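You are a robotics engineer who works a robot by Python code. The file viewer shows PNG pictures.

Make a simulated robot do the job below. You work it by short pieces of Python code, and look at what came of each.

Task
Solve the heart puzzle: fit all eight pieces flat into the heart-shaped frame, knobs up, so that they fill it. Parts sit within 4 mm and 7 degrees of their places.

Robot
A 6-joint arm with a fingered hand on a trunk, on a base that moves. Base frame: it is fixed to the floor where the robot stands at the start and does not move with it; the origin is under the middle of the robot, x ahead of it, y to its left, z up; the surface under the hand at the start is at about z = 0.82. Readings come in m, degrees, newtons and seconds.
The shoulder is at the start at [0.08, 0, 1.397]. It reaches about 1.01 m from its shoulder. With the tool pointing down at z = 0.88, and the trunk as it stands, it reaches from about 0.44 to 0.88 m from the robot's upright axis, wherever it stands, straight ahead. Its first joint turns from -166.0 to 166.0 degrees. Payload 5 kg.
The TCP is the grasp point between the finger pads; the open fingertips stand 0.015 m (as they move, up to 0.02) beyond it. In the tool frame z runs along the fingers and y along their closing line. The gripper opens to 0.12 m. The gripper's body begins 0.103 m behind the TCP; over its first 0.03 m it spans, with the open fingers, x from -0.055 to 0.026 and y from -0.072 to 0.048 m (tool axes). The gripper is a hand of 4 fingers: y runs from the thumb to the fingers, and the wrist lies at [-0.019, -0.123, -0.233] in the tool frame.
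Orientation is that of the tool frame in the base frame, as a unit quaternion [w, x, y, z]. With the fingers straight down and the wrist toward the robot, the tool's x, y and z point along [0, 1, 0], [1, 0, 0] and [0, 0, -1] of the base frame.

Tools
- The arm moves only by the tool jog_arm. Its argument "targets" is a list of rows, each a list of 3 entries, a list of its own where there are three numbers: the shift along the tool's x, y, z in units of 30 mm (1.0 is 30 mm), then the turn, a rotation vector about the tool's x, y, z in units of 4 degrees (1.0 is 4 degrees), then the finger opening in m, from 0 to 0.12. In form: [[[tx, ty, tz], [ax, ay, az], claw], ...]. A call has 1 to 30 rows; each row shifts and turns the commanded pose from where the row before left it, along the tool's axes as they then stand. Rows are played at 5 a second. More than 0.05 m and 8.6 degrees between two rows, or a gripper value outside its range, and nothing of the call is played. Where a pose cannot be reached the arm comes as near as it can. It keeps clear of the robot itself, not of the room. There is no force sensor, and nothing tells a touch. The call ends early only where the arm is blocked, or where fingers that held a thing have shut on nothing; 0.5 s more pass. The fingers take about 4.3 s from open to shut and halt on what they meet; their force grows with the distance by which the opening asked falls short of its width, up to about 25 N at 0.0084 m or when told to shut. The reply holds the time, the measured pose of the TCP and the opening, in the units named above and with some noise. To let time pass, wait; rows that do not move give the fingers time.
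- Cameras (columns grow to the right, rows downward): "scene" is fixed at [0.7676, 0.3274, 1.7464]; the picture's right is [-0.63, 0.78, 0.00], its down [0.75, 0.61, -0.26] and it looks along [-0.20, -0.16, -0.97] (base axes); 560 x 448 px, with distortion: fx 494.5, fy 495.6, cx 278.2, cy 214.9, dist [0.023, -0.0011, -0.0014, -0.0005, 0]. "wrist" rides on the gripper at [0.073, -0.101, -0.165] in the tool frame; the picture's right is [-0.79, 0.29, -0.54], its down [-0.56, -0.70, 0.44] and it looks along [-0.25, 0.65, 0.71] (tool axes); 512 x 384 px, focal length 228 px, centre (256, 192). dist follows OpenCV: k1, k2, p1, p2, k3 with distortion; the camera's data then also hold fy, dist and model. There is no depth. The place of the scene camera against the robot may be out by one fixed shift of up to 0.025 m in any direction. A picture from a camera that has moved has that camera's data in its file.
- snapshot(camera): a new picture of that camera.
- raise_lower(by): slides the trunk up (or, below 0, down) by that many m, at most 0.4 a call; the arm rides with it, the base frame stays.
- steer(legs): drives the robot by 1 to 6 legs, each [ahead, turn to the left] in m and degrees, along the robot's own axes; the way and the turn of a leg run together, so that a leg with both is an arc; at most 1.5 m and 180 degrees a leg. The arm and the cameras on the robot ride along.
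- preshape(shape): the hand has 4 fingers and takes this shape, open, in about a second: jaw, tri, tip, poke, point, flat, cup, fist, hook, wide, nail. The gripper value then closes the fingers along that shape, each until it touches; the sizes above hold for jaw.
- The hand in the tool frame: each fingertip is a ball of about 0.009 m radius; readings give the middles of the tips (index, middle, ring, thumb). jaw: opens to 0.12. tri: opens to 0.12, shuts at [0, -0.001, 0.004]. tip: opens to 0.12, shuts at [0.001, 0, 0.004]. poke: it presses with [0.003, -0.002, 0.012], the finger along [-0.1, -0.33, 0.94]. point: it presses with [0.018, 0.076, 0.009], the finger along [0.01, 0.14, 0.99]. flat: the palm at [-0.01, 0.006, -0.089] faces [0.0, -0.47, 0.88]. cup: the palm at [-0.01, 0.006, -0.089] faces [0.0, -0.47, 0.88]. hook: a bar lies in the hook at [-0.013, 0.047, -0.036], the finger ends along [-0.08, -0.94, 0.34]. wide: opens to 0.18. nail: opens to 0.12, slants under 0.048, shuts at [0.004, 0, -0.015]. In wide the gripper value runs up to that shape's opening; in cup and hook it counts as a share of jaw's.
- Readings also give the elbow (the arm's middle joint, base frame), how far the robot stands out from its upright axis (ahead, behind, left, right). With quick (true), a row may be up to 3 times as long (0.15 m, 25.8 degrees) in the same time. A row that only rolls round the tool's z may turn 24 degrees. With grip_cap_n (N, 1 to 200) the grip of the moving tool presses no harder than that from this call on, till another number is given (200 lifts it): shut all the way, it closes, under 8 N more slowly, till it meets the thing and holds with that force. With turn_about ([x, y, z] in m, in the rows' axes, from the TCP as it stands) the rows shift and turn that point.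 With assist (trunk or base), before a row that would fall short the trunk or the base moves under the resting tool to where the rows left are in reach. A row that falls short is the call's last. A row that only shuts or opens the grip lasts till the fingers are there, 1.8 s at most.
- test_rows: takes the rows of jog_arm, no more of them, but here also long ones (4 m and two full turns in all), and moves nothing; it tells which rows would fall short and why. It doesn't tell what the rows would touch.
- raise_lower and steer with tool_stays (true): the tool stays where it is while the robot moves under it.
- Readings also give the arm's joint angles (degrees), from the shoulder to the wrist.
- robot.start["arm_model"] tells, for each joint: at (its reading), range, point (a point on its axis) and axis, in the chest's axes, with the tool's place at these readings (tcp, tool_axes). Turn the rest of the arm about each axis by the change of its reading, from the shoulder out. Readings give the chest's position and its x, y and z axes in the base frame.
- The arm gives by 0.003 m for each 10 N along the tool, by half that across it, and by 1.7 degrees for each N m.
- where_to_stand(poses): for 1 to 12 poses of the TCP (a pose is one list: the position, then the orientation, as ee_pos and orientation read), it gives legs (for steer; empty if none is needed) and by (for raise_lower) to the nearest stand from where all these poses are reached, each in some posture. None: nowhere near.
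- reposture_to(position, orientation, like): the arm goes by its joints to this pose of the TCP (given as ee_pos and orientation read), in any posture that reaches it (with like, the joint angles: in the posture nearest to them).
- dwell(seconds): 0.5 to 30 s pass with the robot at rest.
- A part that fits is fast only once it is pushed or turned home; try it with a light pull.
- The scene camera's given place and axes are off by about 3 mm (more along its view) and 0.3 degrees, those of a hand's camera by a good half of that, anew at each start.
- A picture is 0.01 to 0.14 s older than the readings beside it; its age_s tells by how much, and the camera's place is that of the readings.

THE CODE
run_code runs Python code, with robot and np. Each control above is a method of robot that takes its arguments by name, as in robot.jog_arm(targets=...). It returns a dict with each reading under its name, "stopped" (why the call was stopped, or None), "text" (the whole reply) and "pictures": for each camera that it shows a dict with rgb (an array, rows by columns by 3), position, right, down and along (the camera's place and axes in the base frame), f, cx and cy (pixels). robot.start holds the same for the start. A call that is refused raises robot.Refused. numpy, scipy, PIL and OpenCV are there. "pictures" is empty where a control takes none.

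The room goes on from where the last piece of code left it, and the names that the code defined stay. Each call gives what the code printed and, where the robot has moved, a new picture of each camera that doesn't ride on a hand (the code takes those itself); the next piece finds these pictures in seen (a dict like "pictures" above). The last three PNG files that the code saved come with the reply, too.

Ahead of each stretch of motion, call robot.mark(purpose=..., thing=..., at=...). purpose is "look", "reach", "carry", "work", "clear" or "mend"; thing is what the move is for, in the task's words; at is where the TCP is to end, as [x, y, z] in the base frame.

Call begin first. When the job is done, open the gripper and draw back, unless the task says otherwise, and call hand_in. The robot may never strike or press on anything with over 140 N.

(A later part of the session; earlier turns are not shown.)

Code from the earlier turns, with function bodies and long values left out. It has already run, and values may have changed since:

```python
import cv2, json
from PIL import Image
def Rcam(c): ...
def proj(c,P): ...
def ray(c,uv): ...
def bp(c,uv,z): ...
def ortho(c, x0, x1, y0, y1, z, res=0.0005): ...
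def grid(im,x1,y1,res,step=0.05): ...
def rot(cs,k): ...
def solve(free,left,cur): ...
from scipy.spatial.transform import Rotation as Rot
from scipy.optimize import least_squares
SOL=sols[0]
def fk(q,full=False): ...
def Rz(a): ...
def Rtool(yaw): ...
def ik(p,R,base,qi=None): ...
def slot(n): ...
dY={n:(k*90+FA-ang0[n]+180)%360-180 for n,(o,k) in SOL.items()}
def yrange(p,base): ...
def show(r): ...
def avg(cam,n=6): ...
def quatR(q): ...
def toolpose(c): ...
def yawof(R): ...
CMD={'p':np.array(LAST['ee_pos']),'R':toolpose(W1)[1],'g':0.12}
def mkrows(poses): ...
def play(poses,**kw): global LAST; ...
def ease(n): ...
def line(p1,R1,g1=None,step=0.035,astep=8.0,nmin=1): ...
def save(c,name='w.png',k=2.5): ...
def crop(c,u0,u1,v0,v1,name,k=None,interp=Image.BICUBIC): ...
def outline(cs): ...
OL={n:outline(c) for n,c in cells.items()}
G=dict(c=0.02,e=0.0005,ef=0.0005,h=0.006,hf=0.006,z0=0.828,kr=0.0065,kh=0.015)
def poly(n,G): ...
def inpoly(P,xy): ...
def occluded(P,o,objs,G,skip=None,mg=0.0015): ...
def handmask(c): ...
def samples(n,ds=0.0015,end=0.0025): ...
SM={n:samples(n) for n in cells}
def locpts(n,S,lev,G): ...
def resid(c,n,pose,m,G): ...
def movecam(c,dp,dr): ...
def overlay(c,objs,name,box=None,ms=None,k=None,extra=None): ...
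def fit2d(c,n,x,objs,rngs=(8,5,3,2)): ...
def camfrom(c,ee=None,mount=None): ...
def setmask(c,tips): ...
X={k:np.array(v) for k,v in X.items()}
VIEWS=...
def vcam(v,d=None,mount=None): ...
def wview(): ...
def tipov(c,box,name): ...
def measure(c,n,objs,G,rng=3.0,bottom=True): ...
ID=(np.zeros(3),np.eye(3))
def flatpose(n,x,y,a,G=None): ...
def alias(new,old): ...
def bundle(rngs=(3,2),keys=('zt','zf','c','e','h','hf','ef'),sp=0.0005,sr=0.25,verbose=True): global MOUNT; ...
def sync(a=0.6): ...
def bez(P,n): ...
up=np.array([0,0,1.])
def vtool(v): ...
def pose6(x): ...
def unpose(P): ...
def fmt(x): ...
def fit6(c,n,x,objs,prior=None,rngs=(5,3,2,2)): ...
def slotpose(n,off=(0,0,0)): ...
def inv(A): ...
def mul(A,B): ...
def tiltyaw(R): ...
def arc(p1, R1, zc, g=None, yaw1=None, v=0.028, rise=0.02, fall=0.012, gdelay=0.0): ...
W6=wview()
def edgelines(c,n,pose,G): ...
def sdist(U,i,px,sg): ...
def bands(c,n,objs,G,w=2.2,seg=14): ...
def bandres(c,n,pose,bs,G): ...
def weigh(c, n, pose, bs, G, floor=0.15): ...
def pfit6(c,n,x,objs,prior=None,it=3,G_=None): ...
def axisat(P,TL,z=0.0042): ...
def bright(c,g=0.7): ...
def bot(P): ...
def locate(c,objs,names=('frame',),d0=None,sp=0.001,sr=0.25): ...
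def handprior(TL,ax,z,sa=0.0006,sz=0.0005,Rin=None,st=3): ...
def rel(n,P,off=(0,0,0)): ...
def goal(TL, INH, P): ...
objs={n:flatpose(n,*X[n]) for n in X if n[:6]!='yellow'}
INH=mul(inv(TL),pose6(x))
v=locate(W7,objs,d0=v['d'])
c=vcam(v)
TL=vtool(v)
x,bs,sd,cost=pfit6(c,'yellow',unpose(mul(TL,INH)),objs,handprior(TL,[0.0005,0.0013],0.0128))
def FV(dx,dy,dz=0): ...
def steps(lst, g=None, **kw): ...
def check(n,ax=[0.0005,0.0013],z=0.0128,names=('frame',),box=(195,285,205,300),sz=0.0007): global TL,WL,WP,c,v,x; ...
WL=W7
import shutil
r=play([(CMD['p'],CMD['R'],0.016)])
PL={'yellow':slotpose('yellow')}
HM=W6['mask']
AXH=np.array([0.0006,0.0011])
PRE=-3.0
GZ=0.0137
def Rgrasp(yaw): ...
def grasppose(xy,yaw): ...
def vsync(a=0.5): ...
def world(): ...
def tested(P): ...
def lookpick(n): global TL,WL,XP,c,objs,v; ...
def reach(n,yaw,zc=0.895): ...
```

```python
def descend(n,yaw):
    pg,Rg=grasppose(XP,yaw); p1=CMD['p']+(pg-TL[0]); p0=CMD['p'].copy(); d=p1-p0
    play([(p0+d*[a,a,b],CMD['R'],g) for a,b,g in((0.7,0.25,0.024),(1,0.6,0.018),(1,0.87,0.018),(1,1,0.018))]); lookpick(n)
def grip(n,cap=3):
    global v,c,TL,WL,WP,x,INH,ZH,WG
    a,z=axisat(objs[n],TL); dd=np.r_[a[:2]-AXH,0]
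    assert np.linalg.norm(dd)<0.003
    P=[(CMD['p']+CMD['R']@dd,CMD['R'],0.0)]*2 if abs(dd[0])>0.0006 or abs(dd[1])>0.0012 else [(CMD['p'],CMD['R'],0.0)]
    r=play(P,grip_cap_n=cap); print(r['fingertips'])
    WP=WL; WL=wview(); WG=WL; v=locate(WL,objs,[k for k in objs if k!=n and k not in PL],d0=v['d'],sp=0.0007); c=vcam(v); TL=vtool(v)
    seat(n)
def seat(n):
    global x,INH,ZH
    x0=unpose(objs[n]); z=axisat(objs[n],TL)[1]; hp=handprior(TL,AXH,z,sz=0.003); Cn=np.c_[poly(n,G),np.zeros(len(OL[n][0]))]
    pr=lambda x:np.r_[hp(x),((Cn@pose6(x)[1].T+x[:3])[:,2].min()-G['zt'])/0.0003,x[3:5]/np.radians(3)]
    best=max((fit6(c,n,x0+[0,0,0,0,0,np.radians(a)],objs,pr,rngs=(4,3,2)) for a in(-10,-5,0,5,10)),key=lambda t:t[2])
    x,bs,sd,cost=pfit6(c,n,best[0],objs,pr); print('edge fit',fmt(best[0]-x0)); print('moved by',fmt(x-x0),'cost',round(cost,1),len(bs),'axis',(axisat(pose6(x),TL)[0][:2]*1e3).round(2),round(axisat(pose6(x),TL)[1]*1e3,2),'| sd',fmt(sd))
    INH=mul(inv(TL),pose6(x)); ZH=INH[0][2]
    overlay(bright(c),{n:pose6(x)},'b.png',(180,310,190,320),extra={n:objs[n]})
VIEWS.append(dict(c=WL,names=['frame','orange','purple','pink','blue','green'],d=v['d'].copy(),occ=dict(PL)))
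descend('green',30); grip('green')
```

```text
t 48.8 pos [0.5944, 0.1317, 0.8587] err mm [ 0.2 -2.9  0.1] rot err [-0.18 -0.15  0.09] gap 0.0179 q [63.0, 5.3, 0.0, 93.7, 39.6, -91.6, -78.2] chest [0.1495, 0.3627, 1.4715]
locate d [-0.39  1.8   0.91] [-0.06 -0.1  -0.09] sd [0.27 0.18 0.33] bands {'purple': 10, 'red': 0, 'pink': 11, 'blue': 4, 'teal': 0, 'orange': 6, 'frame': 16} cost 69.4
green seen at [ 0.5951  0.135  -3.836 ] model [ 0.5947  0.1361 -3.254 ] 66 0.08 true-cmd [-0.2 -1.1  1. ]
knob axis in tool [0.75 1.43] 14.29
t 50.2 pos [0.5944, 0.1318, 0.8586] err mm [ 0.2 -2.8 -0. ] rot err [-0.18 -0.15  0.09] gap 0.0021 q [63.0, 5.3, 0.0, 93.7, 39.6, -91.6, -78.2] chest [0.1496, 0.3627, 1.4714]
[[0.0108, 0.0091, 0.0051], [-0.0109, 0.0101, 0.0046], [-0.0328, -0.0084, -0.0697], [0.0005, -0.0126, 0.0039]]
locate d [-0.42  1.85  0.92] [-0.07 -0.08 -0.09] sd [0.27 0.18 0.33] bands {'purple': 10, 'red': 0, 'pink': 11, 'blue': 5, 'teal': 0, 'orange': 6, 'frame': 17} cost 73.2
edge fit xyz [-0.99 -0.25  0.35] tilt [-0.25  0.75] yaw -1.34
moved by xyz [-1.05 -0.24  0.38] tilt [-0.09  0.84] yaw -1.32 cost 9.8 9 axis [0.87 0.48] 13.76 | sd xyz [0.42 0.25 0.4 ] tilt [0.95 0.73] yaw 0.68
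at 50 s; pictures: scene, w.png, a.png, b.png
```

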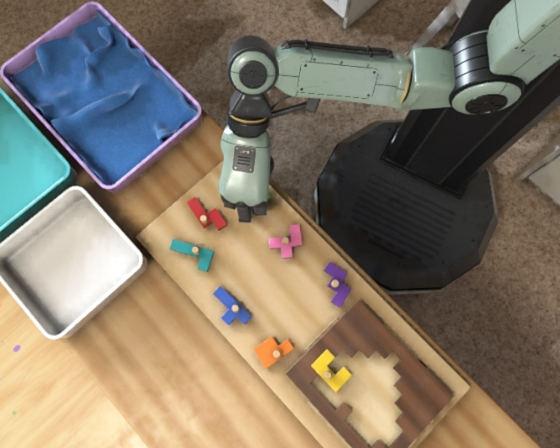

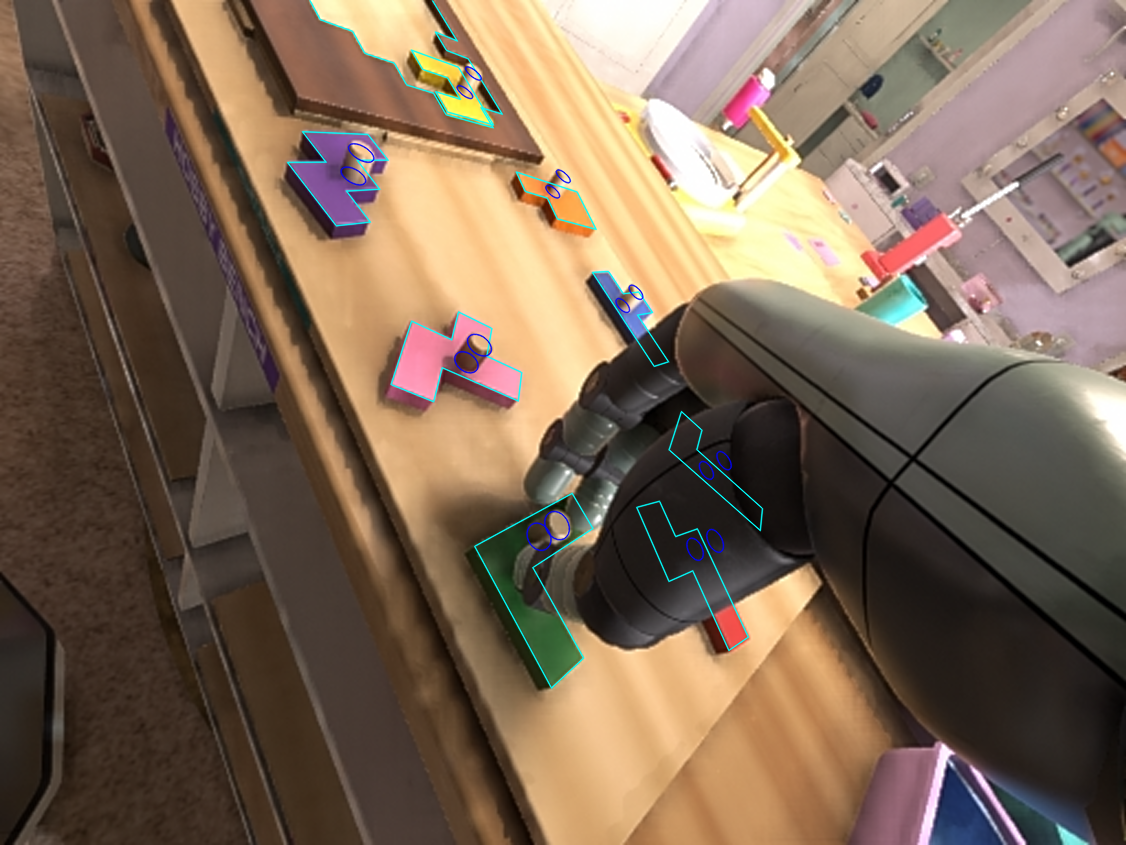

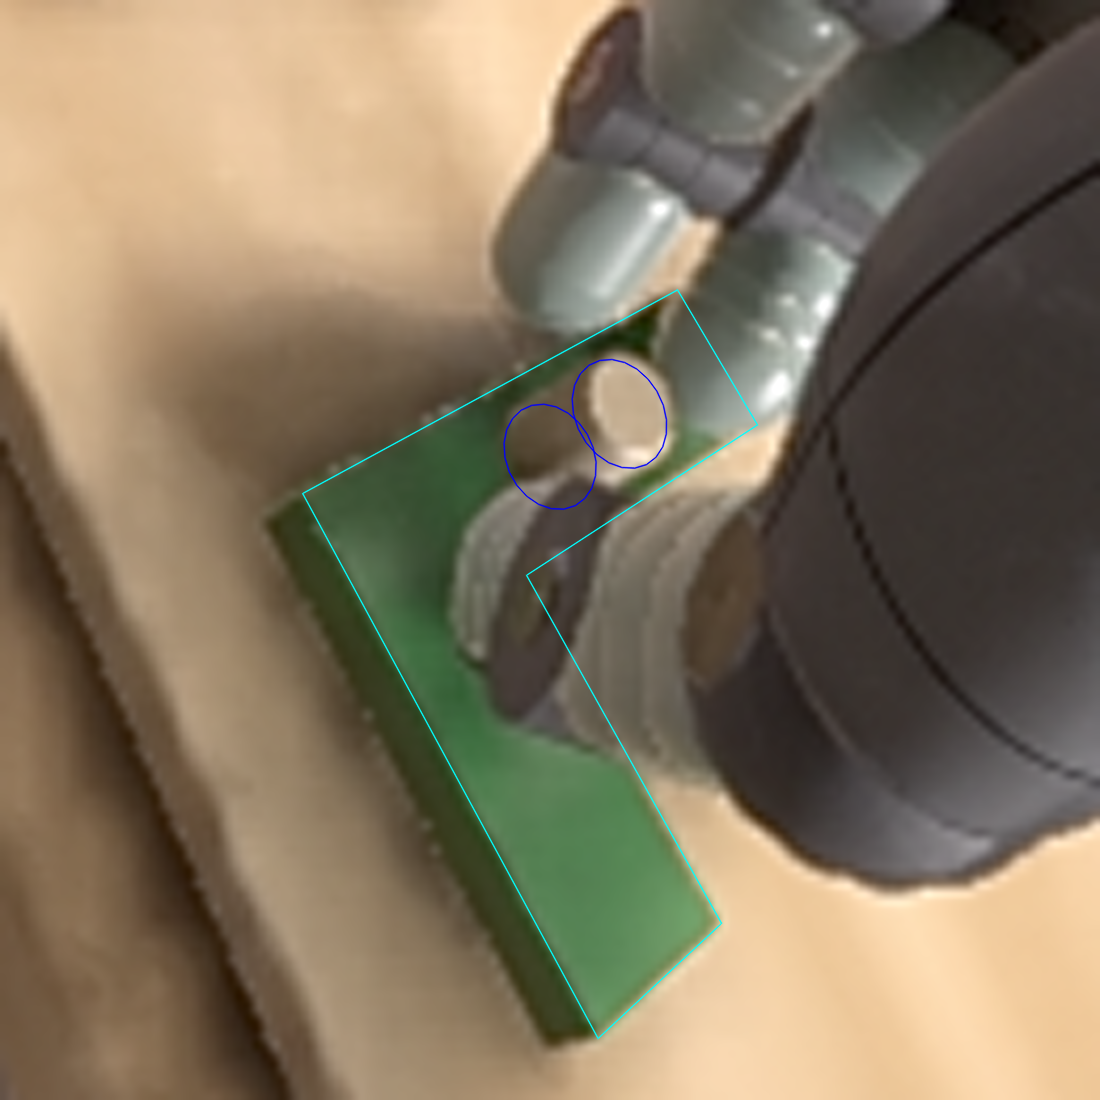

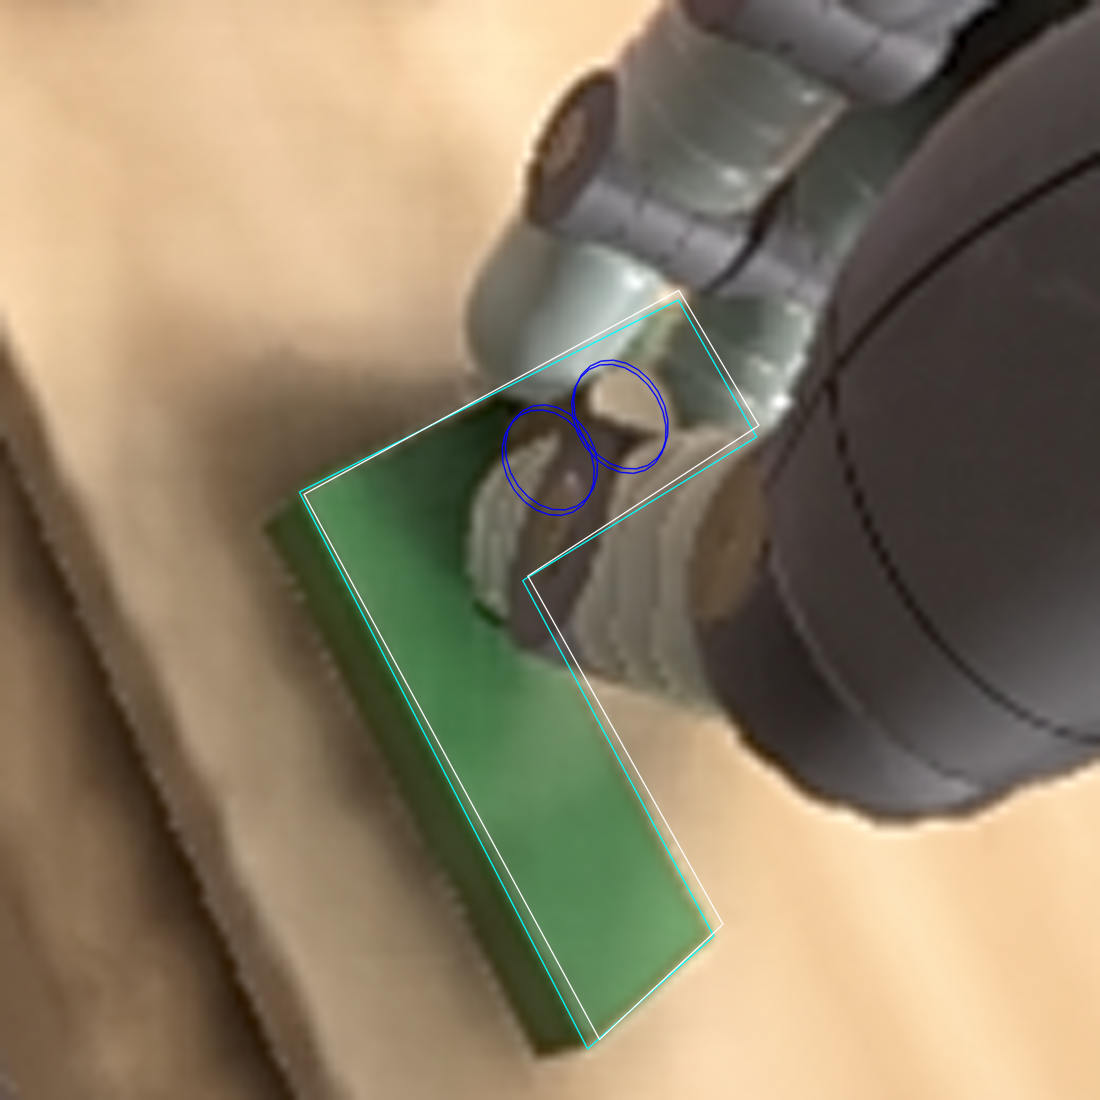

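```python
G['kh']=0.015
def carry(n,yaw1,off=(0,0,0),zc=0.902,hz=0.012):
    global objs
    vsync(); sp,sR=slotpose(n,off); pt,Rt=mul((sp+up*hz,sR),inv(INH)); print('place yaw',tiltyaw(Rt))
    P=arc(pt,Rt,zc,yaw1=yaw1,rise=0.026,fall=0.016); t=tested(P)
    assert t['text'].startswith('every')
    robot.mark(purpose='carry',thing=n+' piece',at=(pt-up*hz).tolist())
    r=play(P); print(r['fingertips']); objs=world()
    check(n,AXH,ZH,box=BOX,sz=0.0005); o=dict(objs); o[n]=pose6(x); overlay(c,o,'w.png',k=2.2)
BOX=(180,310,190,320); AXH=np.array([0.0007,0.0008])
carry('green',-64,(-0.0003,0,0))
```

```text
place yaw (array([-0.06480632, -0.02105873]), np.float64(-62.08741635845804))
test: every row is in reach
fingertips at the last pose, as now bent (base frame): [[0.785, 0.435, 0.87], [0.766, 0.424, 0.871], [0.737, 0.434, 0.946], [0.765, 0.449, 0.87]]
t 54.4 pos [0.7714, 0.4401, 0.875] err mm [ 0.4  1.  -0.4] rot err [0.18 0.22 0.35] gap 0.0005 q [-9.5, 16.6, 0.0, 81.2, -40.3, -91.6, 78.7] chest [0.1497, 0.3628, 1.4715]
[[0.0108, 0.0091, 0.0051], [-0.0109, 0.0101, 0.0046], [-0.0329, -0.0068, -0.0721], [0.0005, -0.0126, 0.0039]]
locate d [ 0.81 -2.35  0.19] [-0.02 -0.13  0.01] sd [0.16 0.18 0.36] bands {'frame': 24} cost 39.9
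rigid xyz [ 1.06 -1.17 11.79] tilt [0.14 0.11] yaw 0.36  true-cmd [ 1.23 -1.38 -0.21] [0.15 0.09 0.36]
fit   xyz [ 1.2  -1.05 11.63] tilt [0.37 0.11] yaw -0.95 cost 13.6 9 axis [1.02 0.5 ] 13.92 | sd xyz [0.32 0.37 0.43] tilt [1.21 1.45] yaw 0.99
at 54 s; pictures: scene, a.png, b.png, w.png
```

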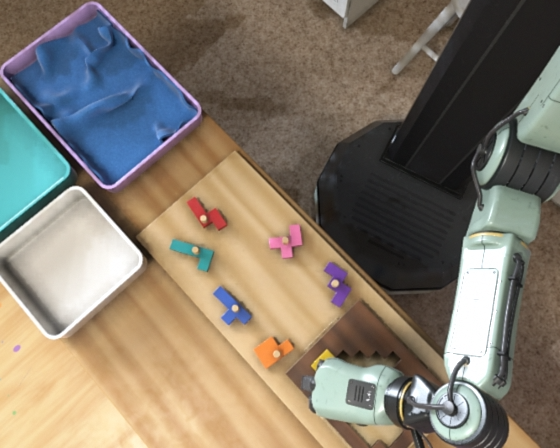

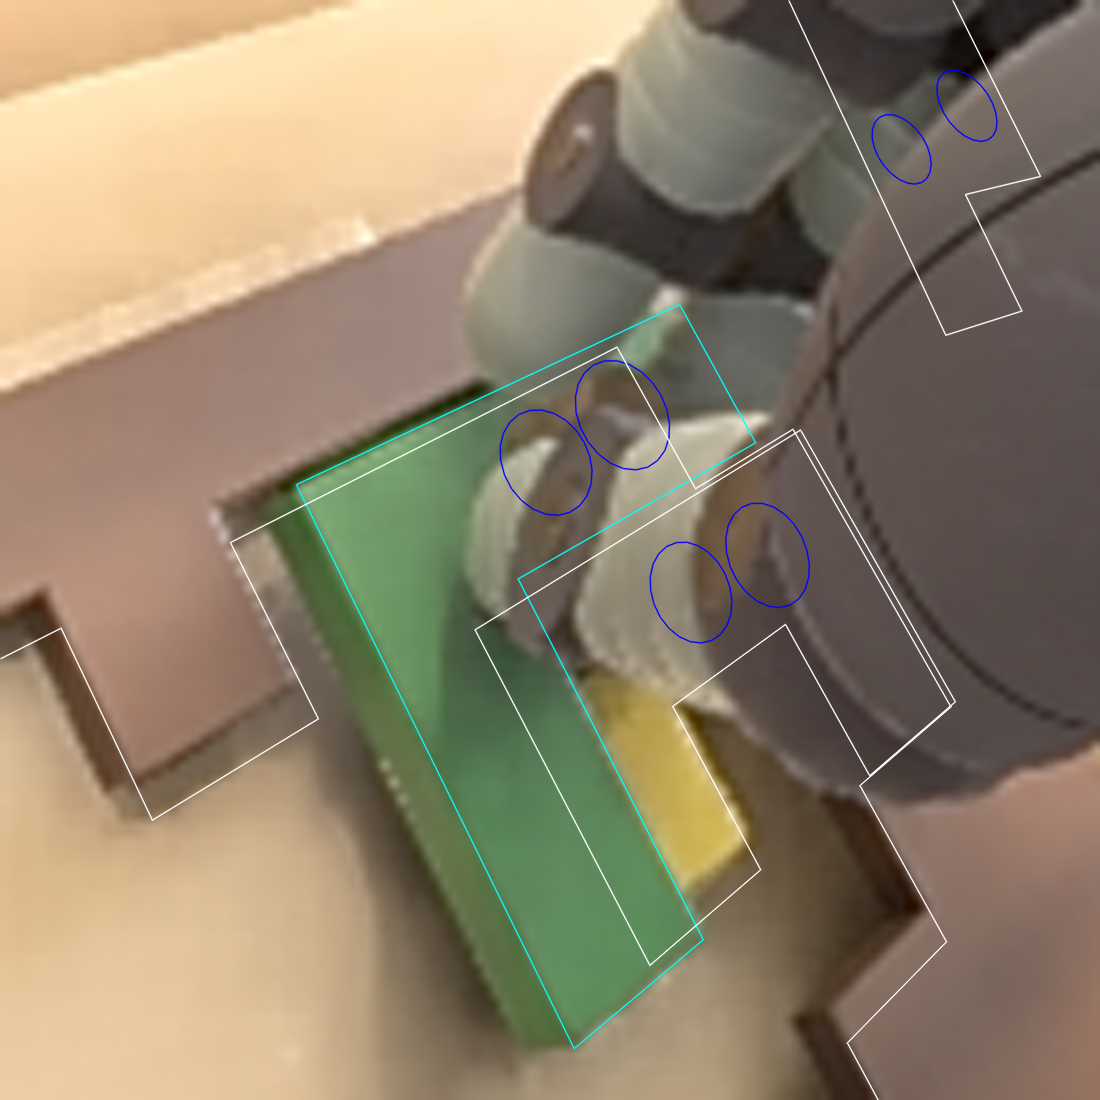

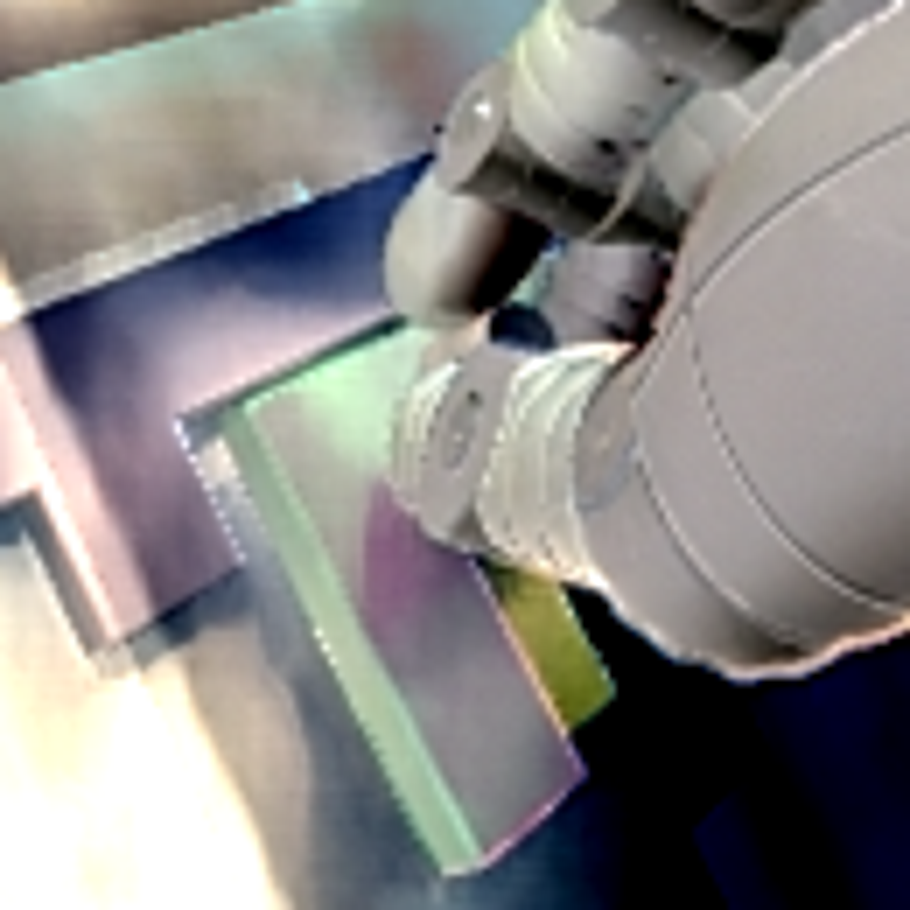

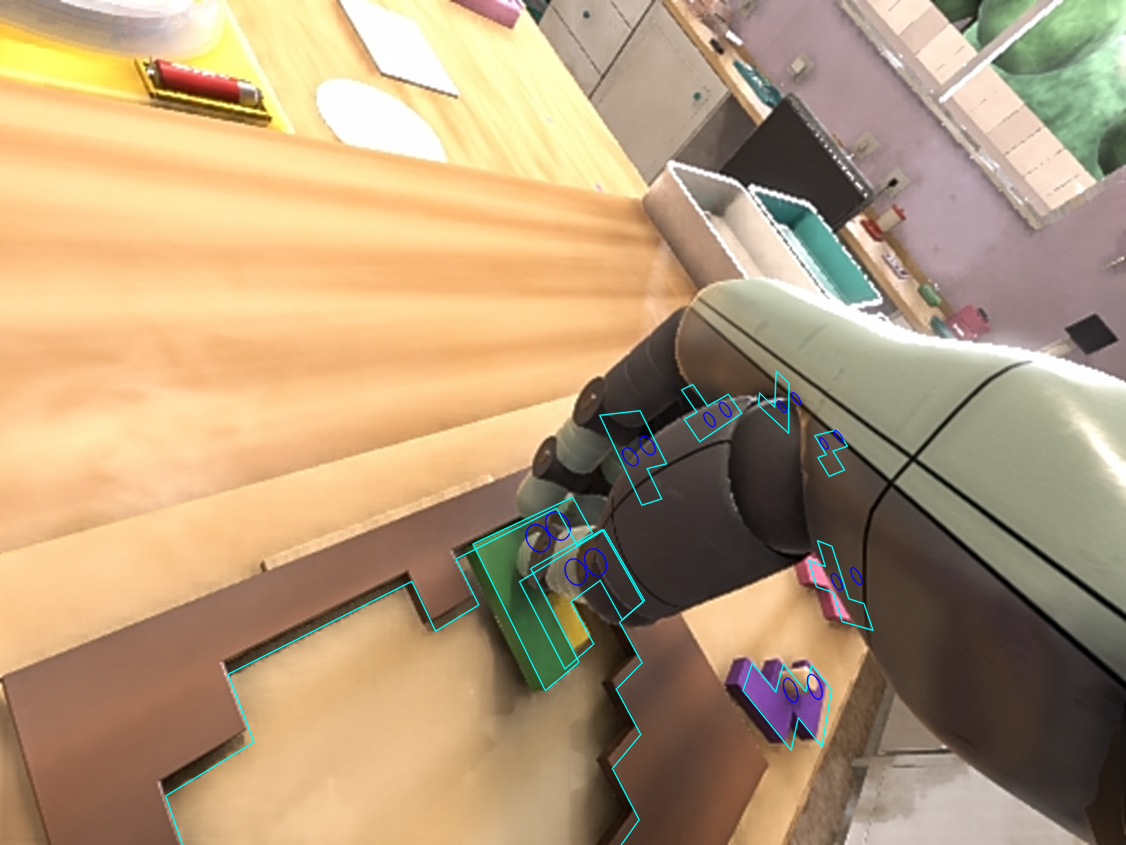

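```python
HM=WG['mask']|W6['mask']
_locate=locate
def coarse(c,objs,names,d0):
    v=dict(c=c,d=d0.copy()); cc=vcam(v); o=cc['position']; Ps=[];Ns=[]
    L=np.log(np.maximum(c['rgb'],0)+25); gx=cv2.Sobel(L,cv2.CV_32F,1,0)/8; gy=cv2.Sobel(L,cv2.CV_32F,0,1)/8
    for n in names:
        p,R=objs[n]; S=SM[n]; sg=-1 if n=='frame' else 1; N3=np.c_[S[:,2:4]*sg,0*S[:,0]]@R.T; T3=np.c_[-S[:,3],S[:,2],0*S[:,0]]@R.T
        for lev in(0,1):
            P=locpts(n,S,np.full(len(S),lev),G)@R.T+p; ok=((P-o)@Rcam(cc)[2]>0.03)&~occluded(P+N3*2e-4,o,objs,G,skip=n)
            if lev: ok&=((o-P)*N3).sum(1)>0.02
            t=proj(cc,P+T3*1e-3)-proj(cc,P); t/=np.linalg.norm(t,axis=1)[:,None]; Ps.append(P[ok]); Ns.append(np.c_[t[:,1],-t[:,0]][ok])
    P=np.vstack(Ps); N=np.vstack(Ns); best=[]; M=c['mask'].astype(np.float32)
    for dx in np.arange(-8,8.1,1):
      for dy in np.arange(-8,8.1,1):
        for dz in(-3,-1.5,0,1.5,3):
            d=np.array([dx,dy,dz])*1e-3; u=proj(cc,P-d).astype(np.float32)[None]
            g=cv2.remap(gx,u[...,0],u[...,1],1)[0]*N[:,:1]+cv2.remap(gy,u[...,0],u[...,1],1)[0]*N[:,1:]
            best.append((np.sum(np.tanh(np.linalg.norm(g,axis=1)/0.15)*(1-cv2.remap(M,u[...,0],u[...,1],1)[0])),dx,dy,dz))
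    b=max(best); return d0+np.r_[np.array(b[1:])*1e-3,0,0,0]
def locate(c,objs,names=('frame',),d0=None,sp=0.003,sr=0.4):
    d=coarse(c,objs,names,np.zeros(6) if d0 is None else d0); sp=0.003
    v=dict(c=c,d=d,names=list(names),occ={n:objs[n] for n in objs if n not in names}); sc=np.array([sp,sp,0.0015]+[np.radians(sr)]*3)
    for rng in(2.5,2):
        cc=vcam(v); ms={n:measure(cc,n,objs,G,rng) for n in names}
        def f(y):
            cc=vcam(v,y*sc); out=[y]
            for n,m in ms.items():
                if m is not None: r=resid(cc,n,objs[n],m,G)/(rng/6); out.append(np.sign(r)*np.sqrt(np.log1p(r*r))*m[:,9]*0.4)
            return np.concatenate(out)
        v['d']=least_squares(f,v['d']/sc,max_nfev=20).x*sc
    for _ in range(2):
        cc=vcam(v); B={n:bands(cc,n,objs,G) for n in names}
        for n in B: weigh(cc,n,objs[n],B[n],G)
        db=v['d'].copy()
        def f(y):
            cc=vcam(v,db+y*sc); return np.concatenate([y+db/sc]+[r for n in B for r in bandres(cc,n,objs[n],B[n],G)])
        r=least_squares(f,np.zeros(6),method='lm',max_nfev=80); v['d']=db+r.x*sc
    sd=np.sqrt(np.diag(np.linalg.pinv(r.jac.T@r.jac)))*sc
    print('locate d',(v['d'][:3]*1e3).round(2),np.degrees(v['d'][3:]).round(2),'sd',(sd[:3]*1e3).round(2),'bands',{n:len(B[n]) for n in B},'cost',round(r.cost,1),'med sd',np.median([b['sd'] for n in B for b in B[n]]).round(2))
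    return v
_wview=wview
def wview():
    c=_wview()
    if CMD['g']<0.005: c['mask']=HM
    return c
WL['mask']=HM
objs['green']=mul(WL['ee'],INH)
v=locate(WL,objs,['frame','purple','yellow']); c=vcam(v); TL=vtool(v); objs['green']=mul(TL,INH)
print('true-cmd',(TL[0]-CMD['p'])*1e3,'cam fit - reported',(c['position']-WL['rep'][0])*1e3,np.degrees(Rot.from_matrix(Rcam(c).T@WL['rep'][1]).as_rotvec()))
print(fmt(rel('green',objs['green'])))
overlay(bright(c),objs,'w.png',(60,400,200,384))
for vv in VIEWS:
    if not vv.get('scene'):
        cc=vcam(vv); print(round(yawof(vv['c']['ee'][1])),(vv['d'][:3]*1e3).round(1),((cc['position']-vv['c']['position'])*1e3).round(1))
```

```text
locate d [-3.29 -2.29 -0.89] [-0.48  0.18 -0.06] sd [0.1  0.12 0.27] bands {'frame': 24, 'purple': 7, 'yellow': 1} cost 39.6 med sd 0.23
true-cmd [-2.87748905 -1.3195678  -1.2914849 ] cam fit - reported [-2.72138475 -0.04905558 -0.54742903] [-0.31369616  0.18586447  0.00330157]
xyz [-3.07 -1.75 10.7 ] tilt [-0.35  0.36] yaw 0.29
0 [-0.  -0.   0.1] [-1.5 -1.6 -0.6]
0 [-0.1 -0.  -0.1] [-0.8 -2.2  1.1]
0 [ 0.4  0.2 -0.4] [-2.4  0.4  1.8]
15 [-0.5 -0.5  0.5] [-0.4 -0.6  1.9]
15 [ 0.2  0.8 -0. ] [-0.9 -1.1  1.6]
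31 [ 0.2 -0.4 -0.1] [-1.6  0.5  1.3]
35 [-1.1  0.2  0.1] [-0.9 -0.6  2.5]
30 [0.7 0.6 1. ] [-0.8 -0.9  1.8]
at 54 s; pictures: w.png
```

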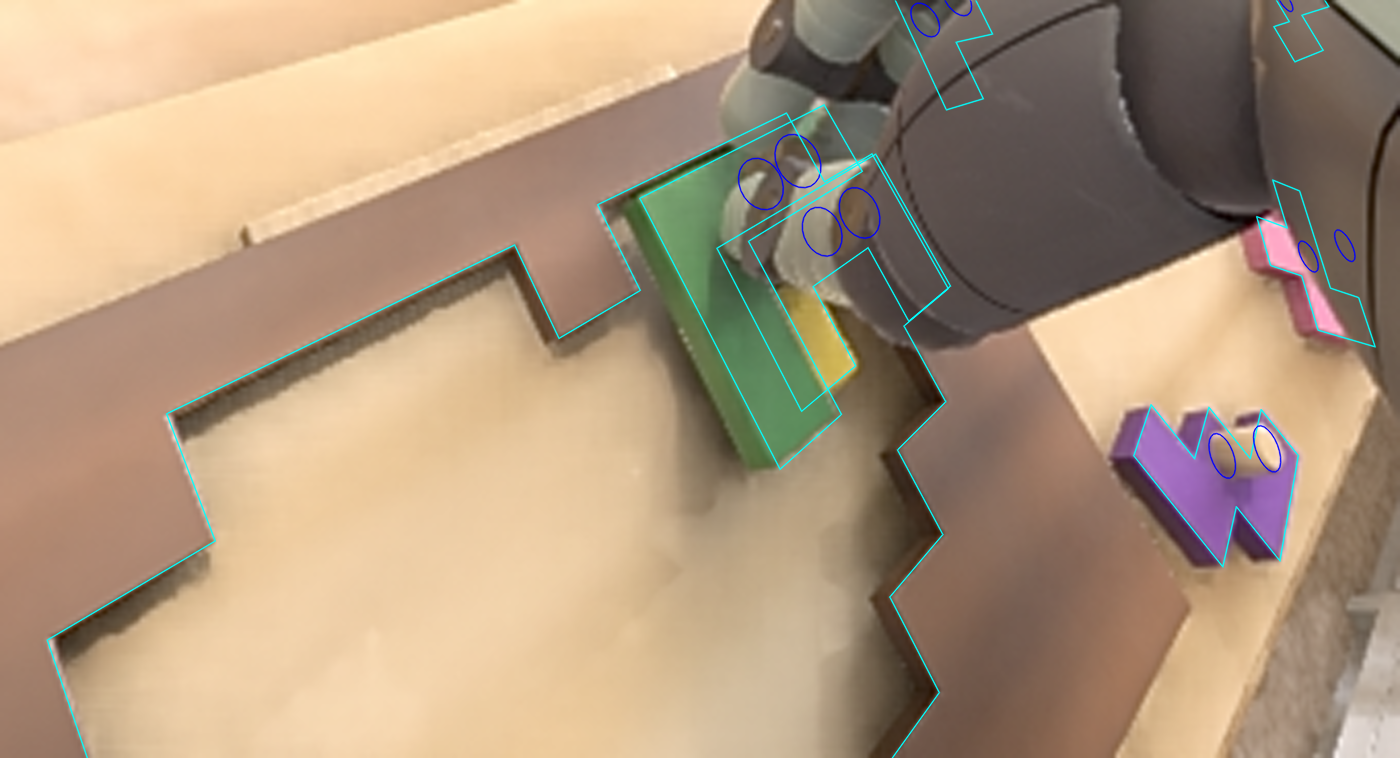

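```python
TOFF=np.array([-0.0015,0.0022,0.003]); WOFF=Rtool(20)@TOFF
def mkrows(poses):
    p,R=CMD['p']-CMD['R']@TOFF,CMD['R'].copy(); rows=[]
    for pn,Rn,g in poses:
        pn=np.array(pn)-Rn@TOFF
        rows.append([(R.T@(pn-p)/0.03).tolist(),(np.degrees(Rot.from_matrix(R.T@Rn).as_rotvec())/4).tolist(),float(g)]); p,R=pn,Rn
    return rows
def wview():
    c=_wview(); p,R=c['ee']; c['ee']=(p+R@TOFF-WOFF,R)
    if CMD['g']<0.005: c['mask']=HM
    return c
def wire(c,n,P,name,box,extra=None):
    overlay(bright(c),{n:P},name,box,extra=extra)
def refit(n,st=2.0,sz=0.0005,sa=0.0005,yaws=(-3,0,3)):
    global x
    x0=unpose(mul(TL,INH)); pr=handprior(TL,axisat(mul(TL,INH),TL)[0][:2],INH[0][2],sa=sa,sz=sz,Rin=INH[1],st=st)
    print('rigid',fmt(rel(n,mul(TL,INH))),' true-cmd',((TL[0]-CMD['p'])*1e3).round(2),np.degrees(Rot.from_matrix(TL[1]@CMD['R'].T).as_rotvec()).round(2))
    xe=max((fit6(c,n,x0+[0,0,0,0,0,np.radians(a)],objs,pr,rngs=(3,2,2)) for a in yaws),key=lambda t:t[2])[0]
    print('edge ',fmt(rel(n,pose6(xe))))
    x,bs,sd,cost=pfit6(c,n,xe,objs,pr); print('photo',fmt(rel(n,pose6(x))),'cost',round(cost,1),len(bs),'axis',(axisat(pose6(x),TL)[0][:2]*1e3).round(2),round(axisat(pose6(x),TL)[1]*1e3,2),'| sd',fmt(sd))
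    x=(x+xe)/2; objs[n]=pose6(x)
    wire(c,n,pose6(x),'a.png',BOX,{k:objs[k] for k in objs if k!=n and(k in PL or k=='frame')})
def check(n,names=None,**kw):
    global v,c,TL,WL,WP
    WP=WL; WL=wview(); objs[n]=mul(WL['ee'],INH); v=locate(WL,objs,names or [k for k in objs if k!=n and k not in PL]); c=vcam(v); TL=vtool(v)
    refit(n,**kw); d=dict(WL); d['rgb']=128+1.5*(WL['rgb']-WP['rgb']); crop(d,*BOX,'b.png',k=6)
refit('green')
v2=locate(WL,objs,['frame']); print(fmt(rel('green',mul(vtool(v2),INH))))
A=np.hstack([bright(WG)['rgb'][225:320,200:275],bright(WL)['rgb'][225:320,200:275]]).astype(np.uint8)
Image.fromarray(A).resize((A.shape[1]*10,A.shape[0]*10),Image.BICUBIC).save('b.png')
```

```text
rigid xyz [-3.07 -1.75 10.7 ] tilt [-0.35  0.36] yaw 0.29  true-cmd [-2.88 -1.32 -1.29] [-0.3   0.41  0.29]
edge  xyz [-2.9  -1.55 10.53] tilt [-0.11  0.07] yaw -0.55
photo xyz [-2.99 -1.62 10.59] tilt [-0.26  0.26] yaw -0.96 cost 13.3 9 axis [0.99 0.43] 13.86 | sd xyz [0.3  0.34 0.41] tilt [1.06 1.17] yaw 0.82
locate d [-3.38 -2.38 -0.92] [-0.28  0.14 -0.1 ] sd [0.11 0.12 0.28] bands {'frame': 26} cost 31.5 med sd 0.23
xyz [-3.15 -1.81 10.67] tilt [-0.15  0.35] yaw 0.25
at 54 s; pictures: a.png, b.png
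```

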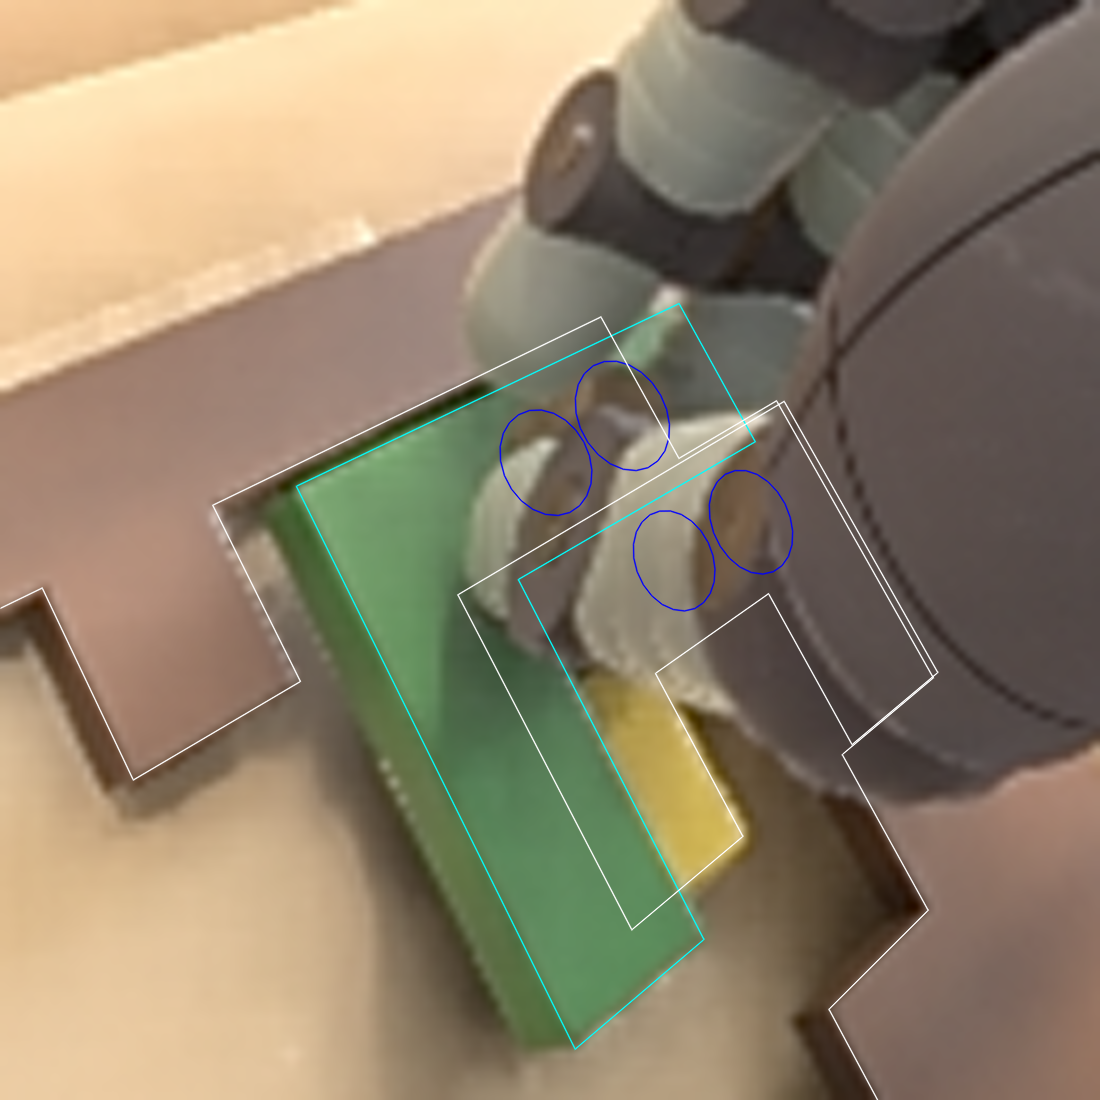

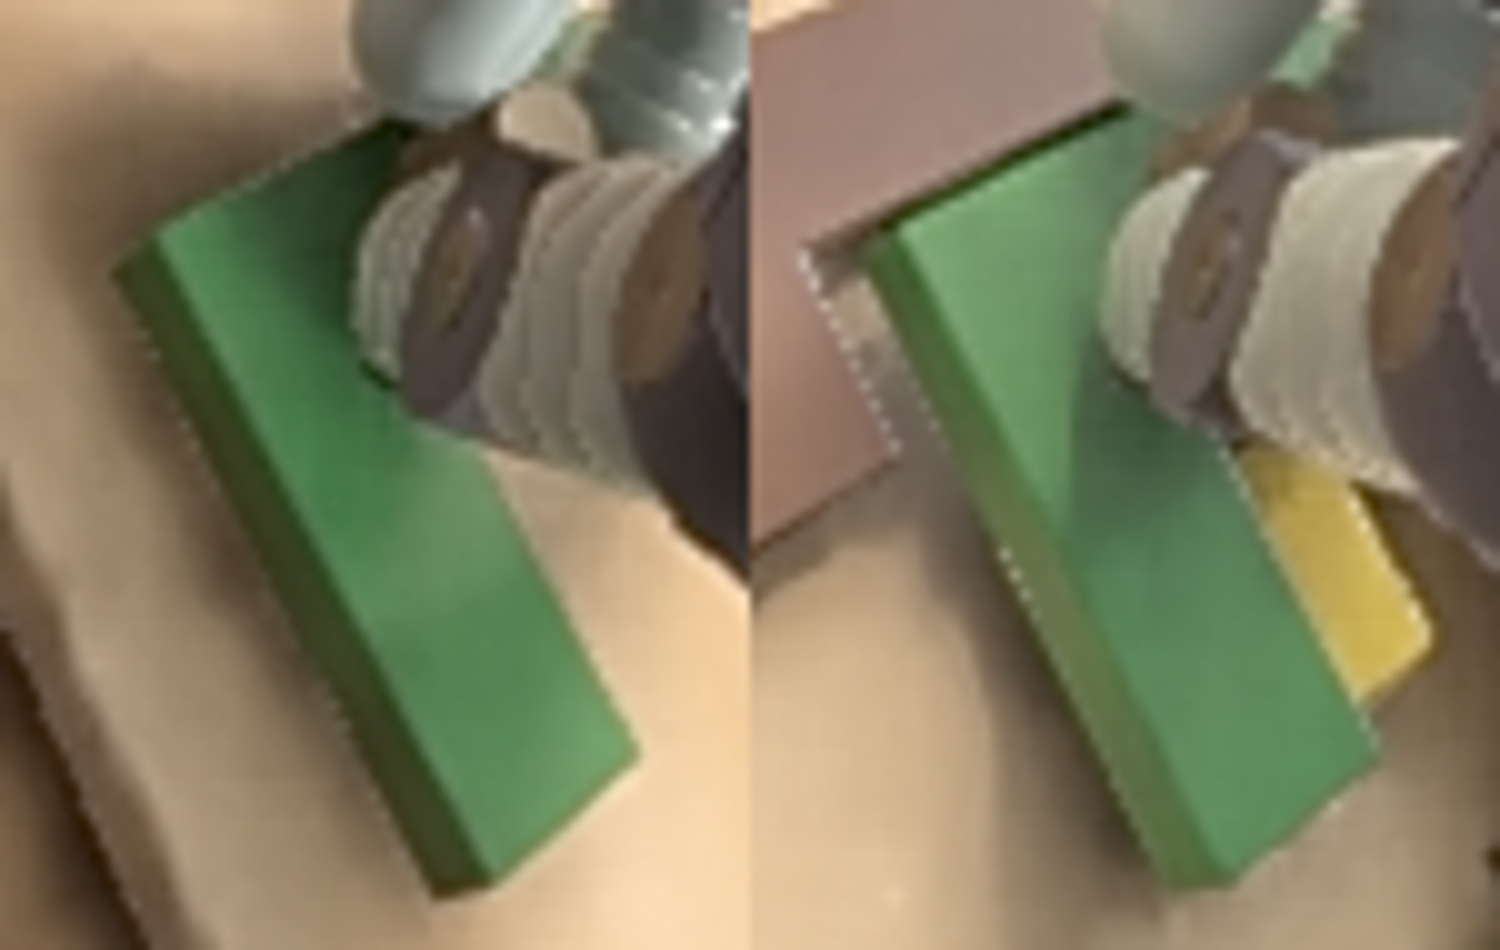

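```python
def align(n,off,hz,kt=0.7,nmin=2):
    global INH
    INH=mul(inv(TL),pose6(x)); xx=x.copy(); xx[3:5]*=kt
    sp,sR=slotpose(n,off); p1,R1=goal(TL,mul(inv(TL),pose6(xx)),(sp+up*hz,sR))
    play(line(p1,R1,nmin=nmin)); check(n)
vsync(0.8)
align('green',(-0.0003,0,0),0.0095)
```

```text
t 55.0 pos [0.7746, 0.4406, 0.8727] err mm [ 3.1  1.3 -0.6] rot err [ 0.52 -0.37 -0.15] gap 0.0005 q [-9.4, 16.6, 0.0, 81.0, -40.1, -90.7, 78.7] chest [0.1497, 0.3629, 1.4714]
locate d [-0.74  0.54 -0.18] [-0.41  0.19 -0.03] sd [0.09 0.11 0.28] bands {'purple': 7, 'red': 0, 'pink': 0, 'blue': 0, 'teal': 0, 'orange': 0, 'frame': 24} cost 36.7 med sd 0.23
rigid xyz [-0.04  0.04  9.14] tilt [ 0.15 -0.19] yaw -0.24  true-cmd [-0.38 -0.3  -0.63] [ 0.11 -0.18 -0.18]
edge  xyz [0.04 0.34 9.02] tilt [ 1.06 -0.2 ] yaw 0.18
photo xyz [0.01 0.34 9.  ] tilt [ 0.91 -0.42] yaw 0.30 cost 13.4 9 axis [1.13 0.29] 14.01 | sd xyz [0.28 0.36 0.42] tilt [1.08 1.06] yaw 0.78
at 55 s; pictures: scene, a.png, b.png
```

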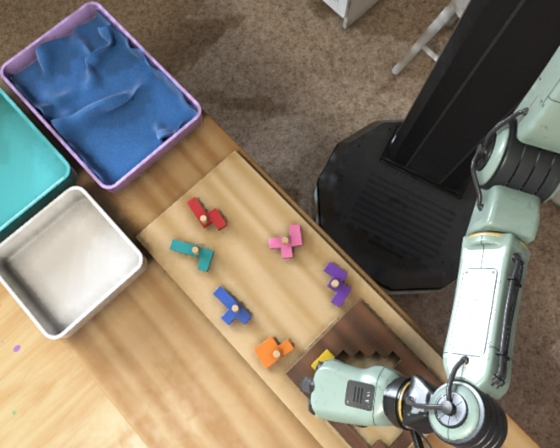

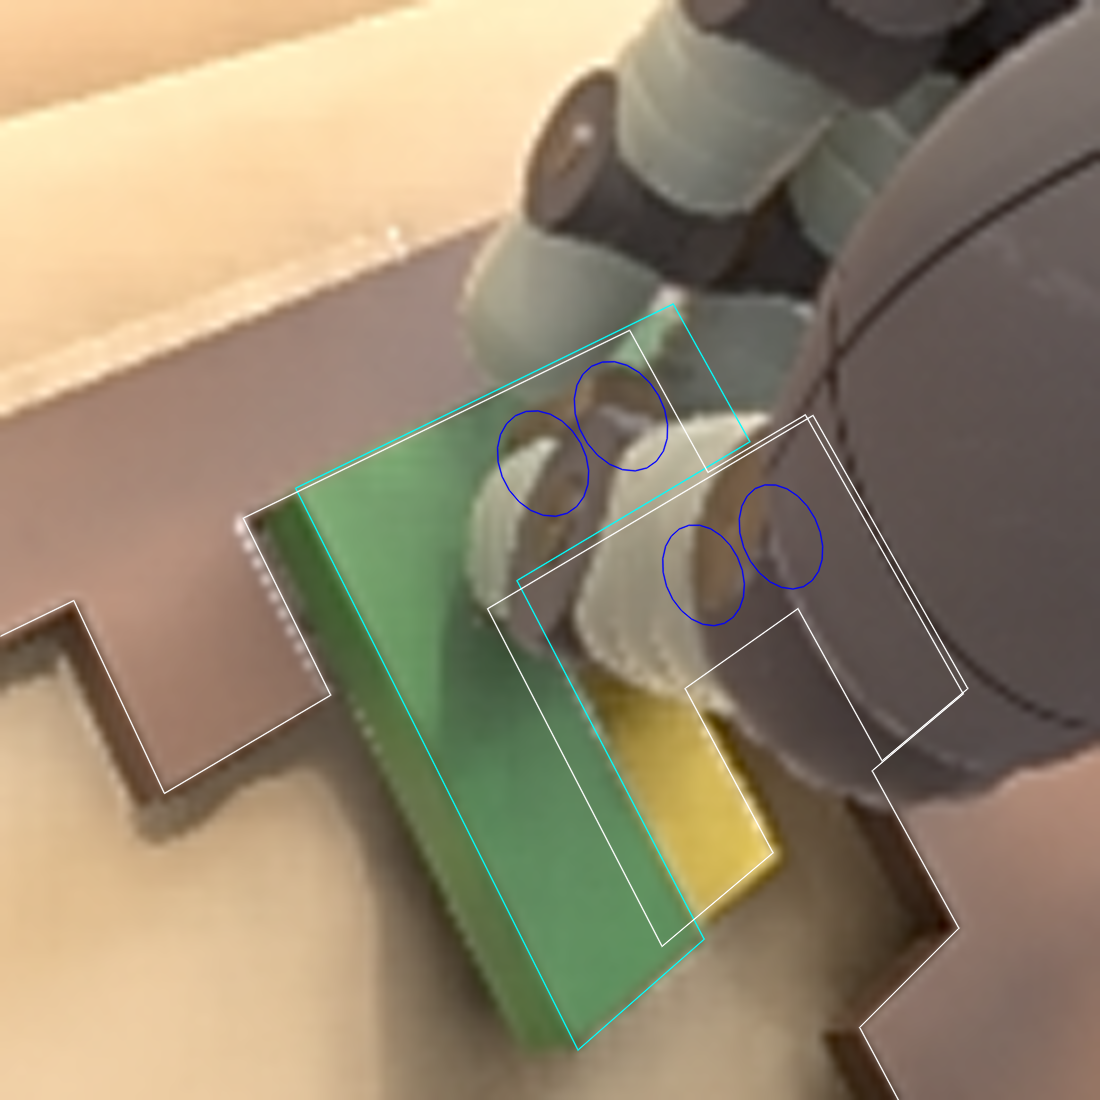

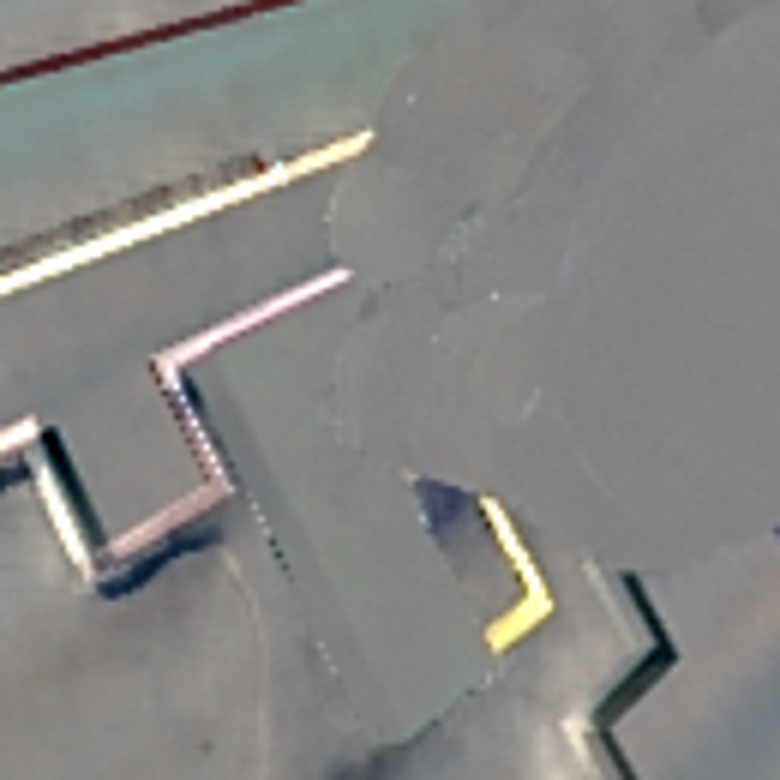

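```python
r=steps([(-0.3,-0.15,-0.8),(-0.3,-0.15,-3),(-0.3,-0.15,-5.5)]); check('green')
```

```text
t 56.0 pos [0.7734, 0.4396, 0.8695] err mm [2.2 0.4 1.7] rot err [ 0.55 -0.48 -0.14] gap 0.0005 q [-9.4, 16.5, 0.0, 80.4, -40.1, -90.0, 79.2] chest [0.1488, 0.3638, 1.4708]
locate d [ 0.04  1.59 -1.51] [-0.37  0.18 -0.02] sd [0.08 0.11 0.26] bands {'purple': 6, 'red': 0, 'pink': 0, 'blue': 0, 'teal': 0, 'orange': 0, 'frame': 24} cost 32.5 med sd 0.22
rigid xyz [-0.44  0.05  4.61] tilt [ 0.23 -0.3 ] yaw -0.22  true-cmd [-0.48 -0.14  0.34] [ 0.18 -0.3  -0.16]
edge  xyz [-0.46  0.09  4.57] tilt [-0.84  0.51] yaw -1.24
photo xyz [-0.46 -0.11  4.56] tilt [-1.43 -0.08] yaw -0.95 cost 13.4 9 axis [1.11 0.34] 13.94 | sd xyz [0.33 0.38 0.42] tilt [1.17 1.36] yaw 0.96
at 56 s; pictures: scene, a.png, b.png
```

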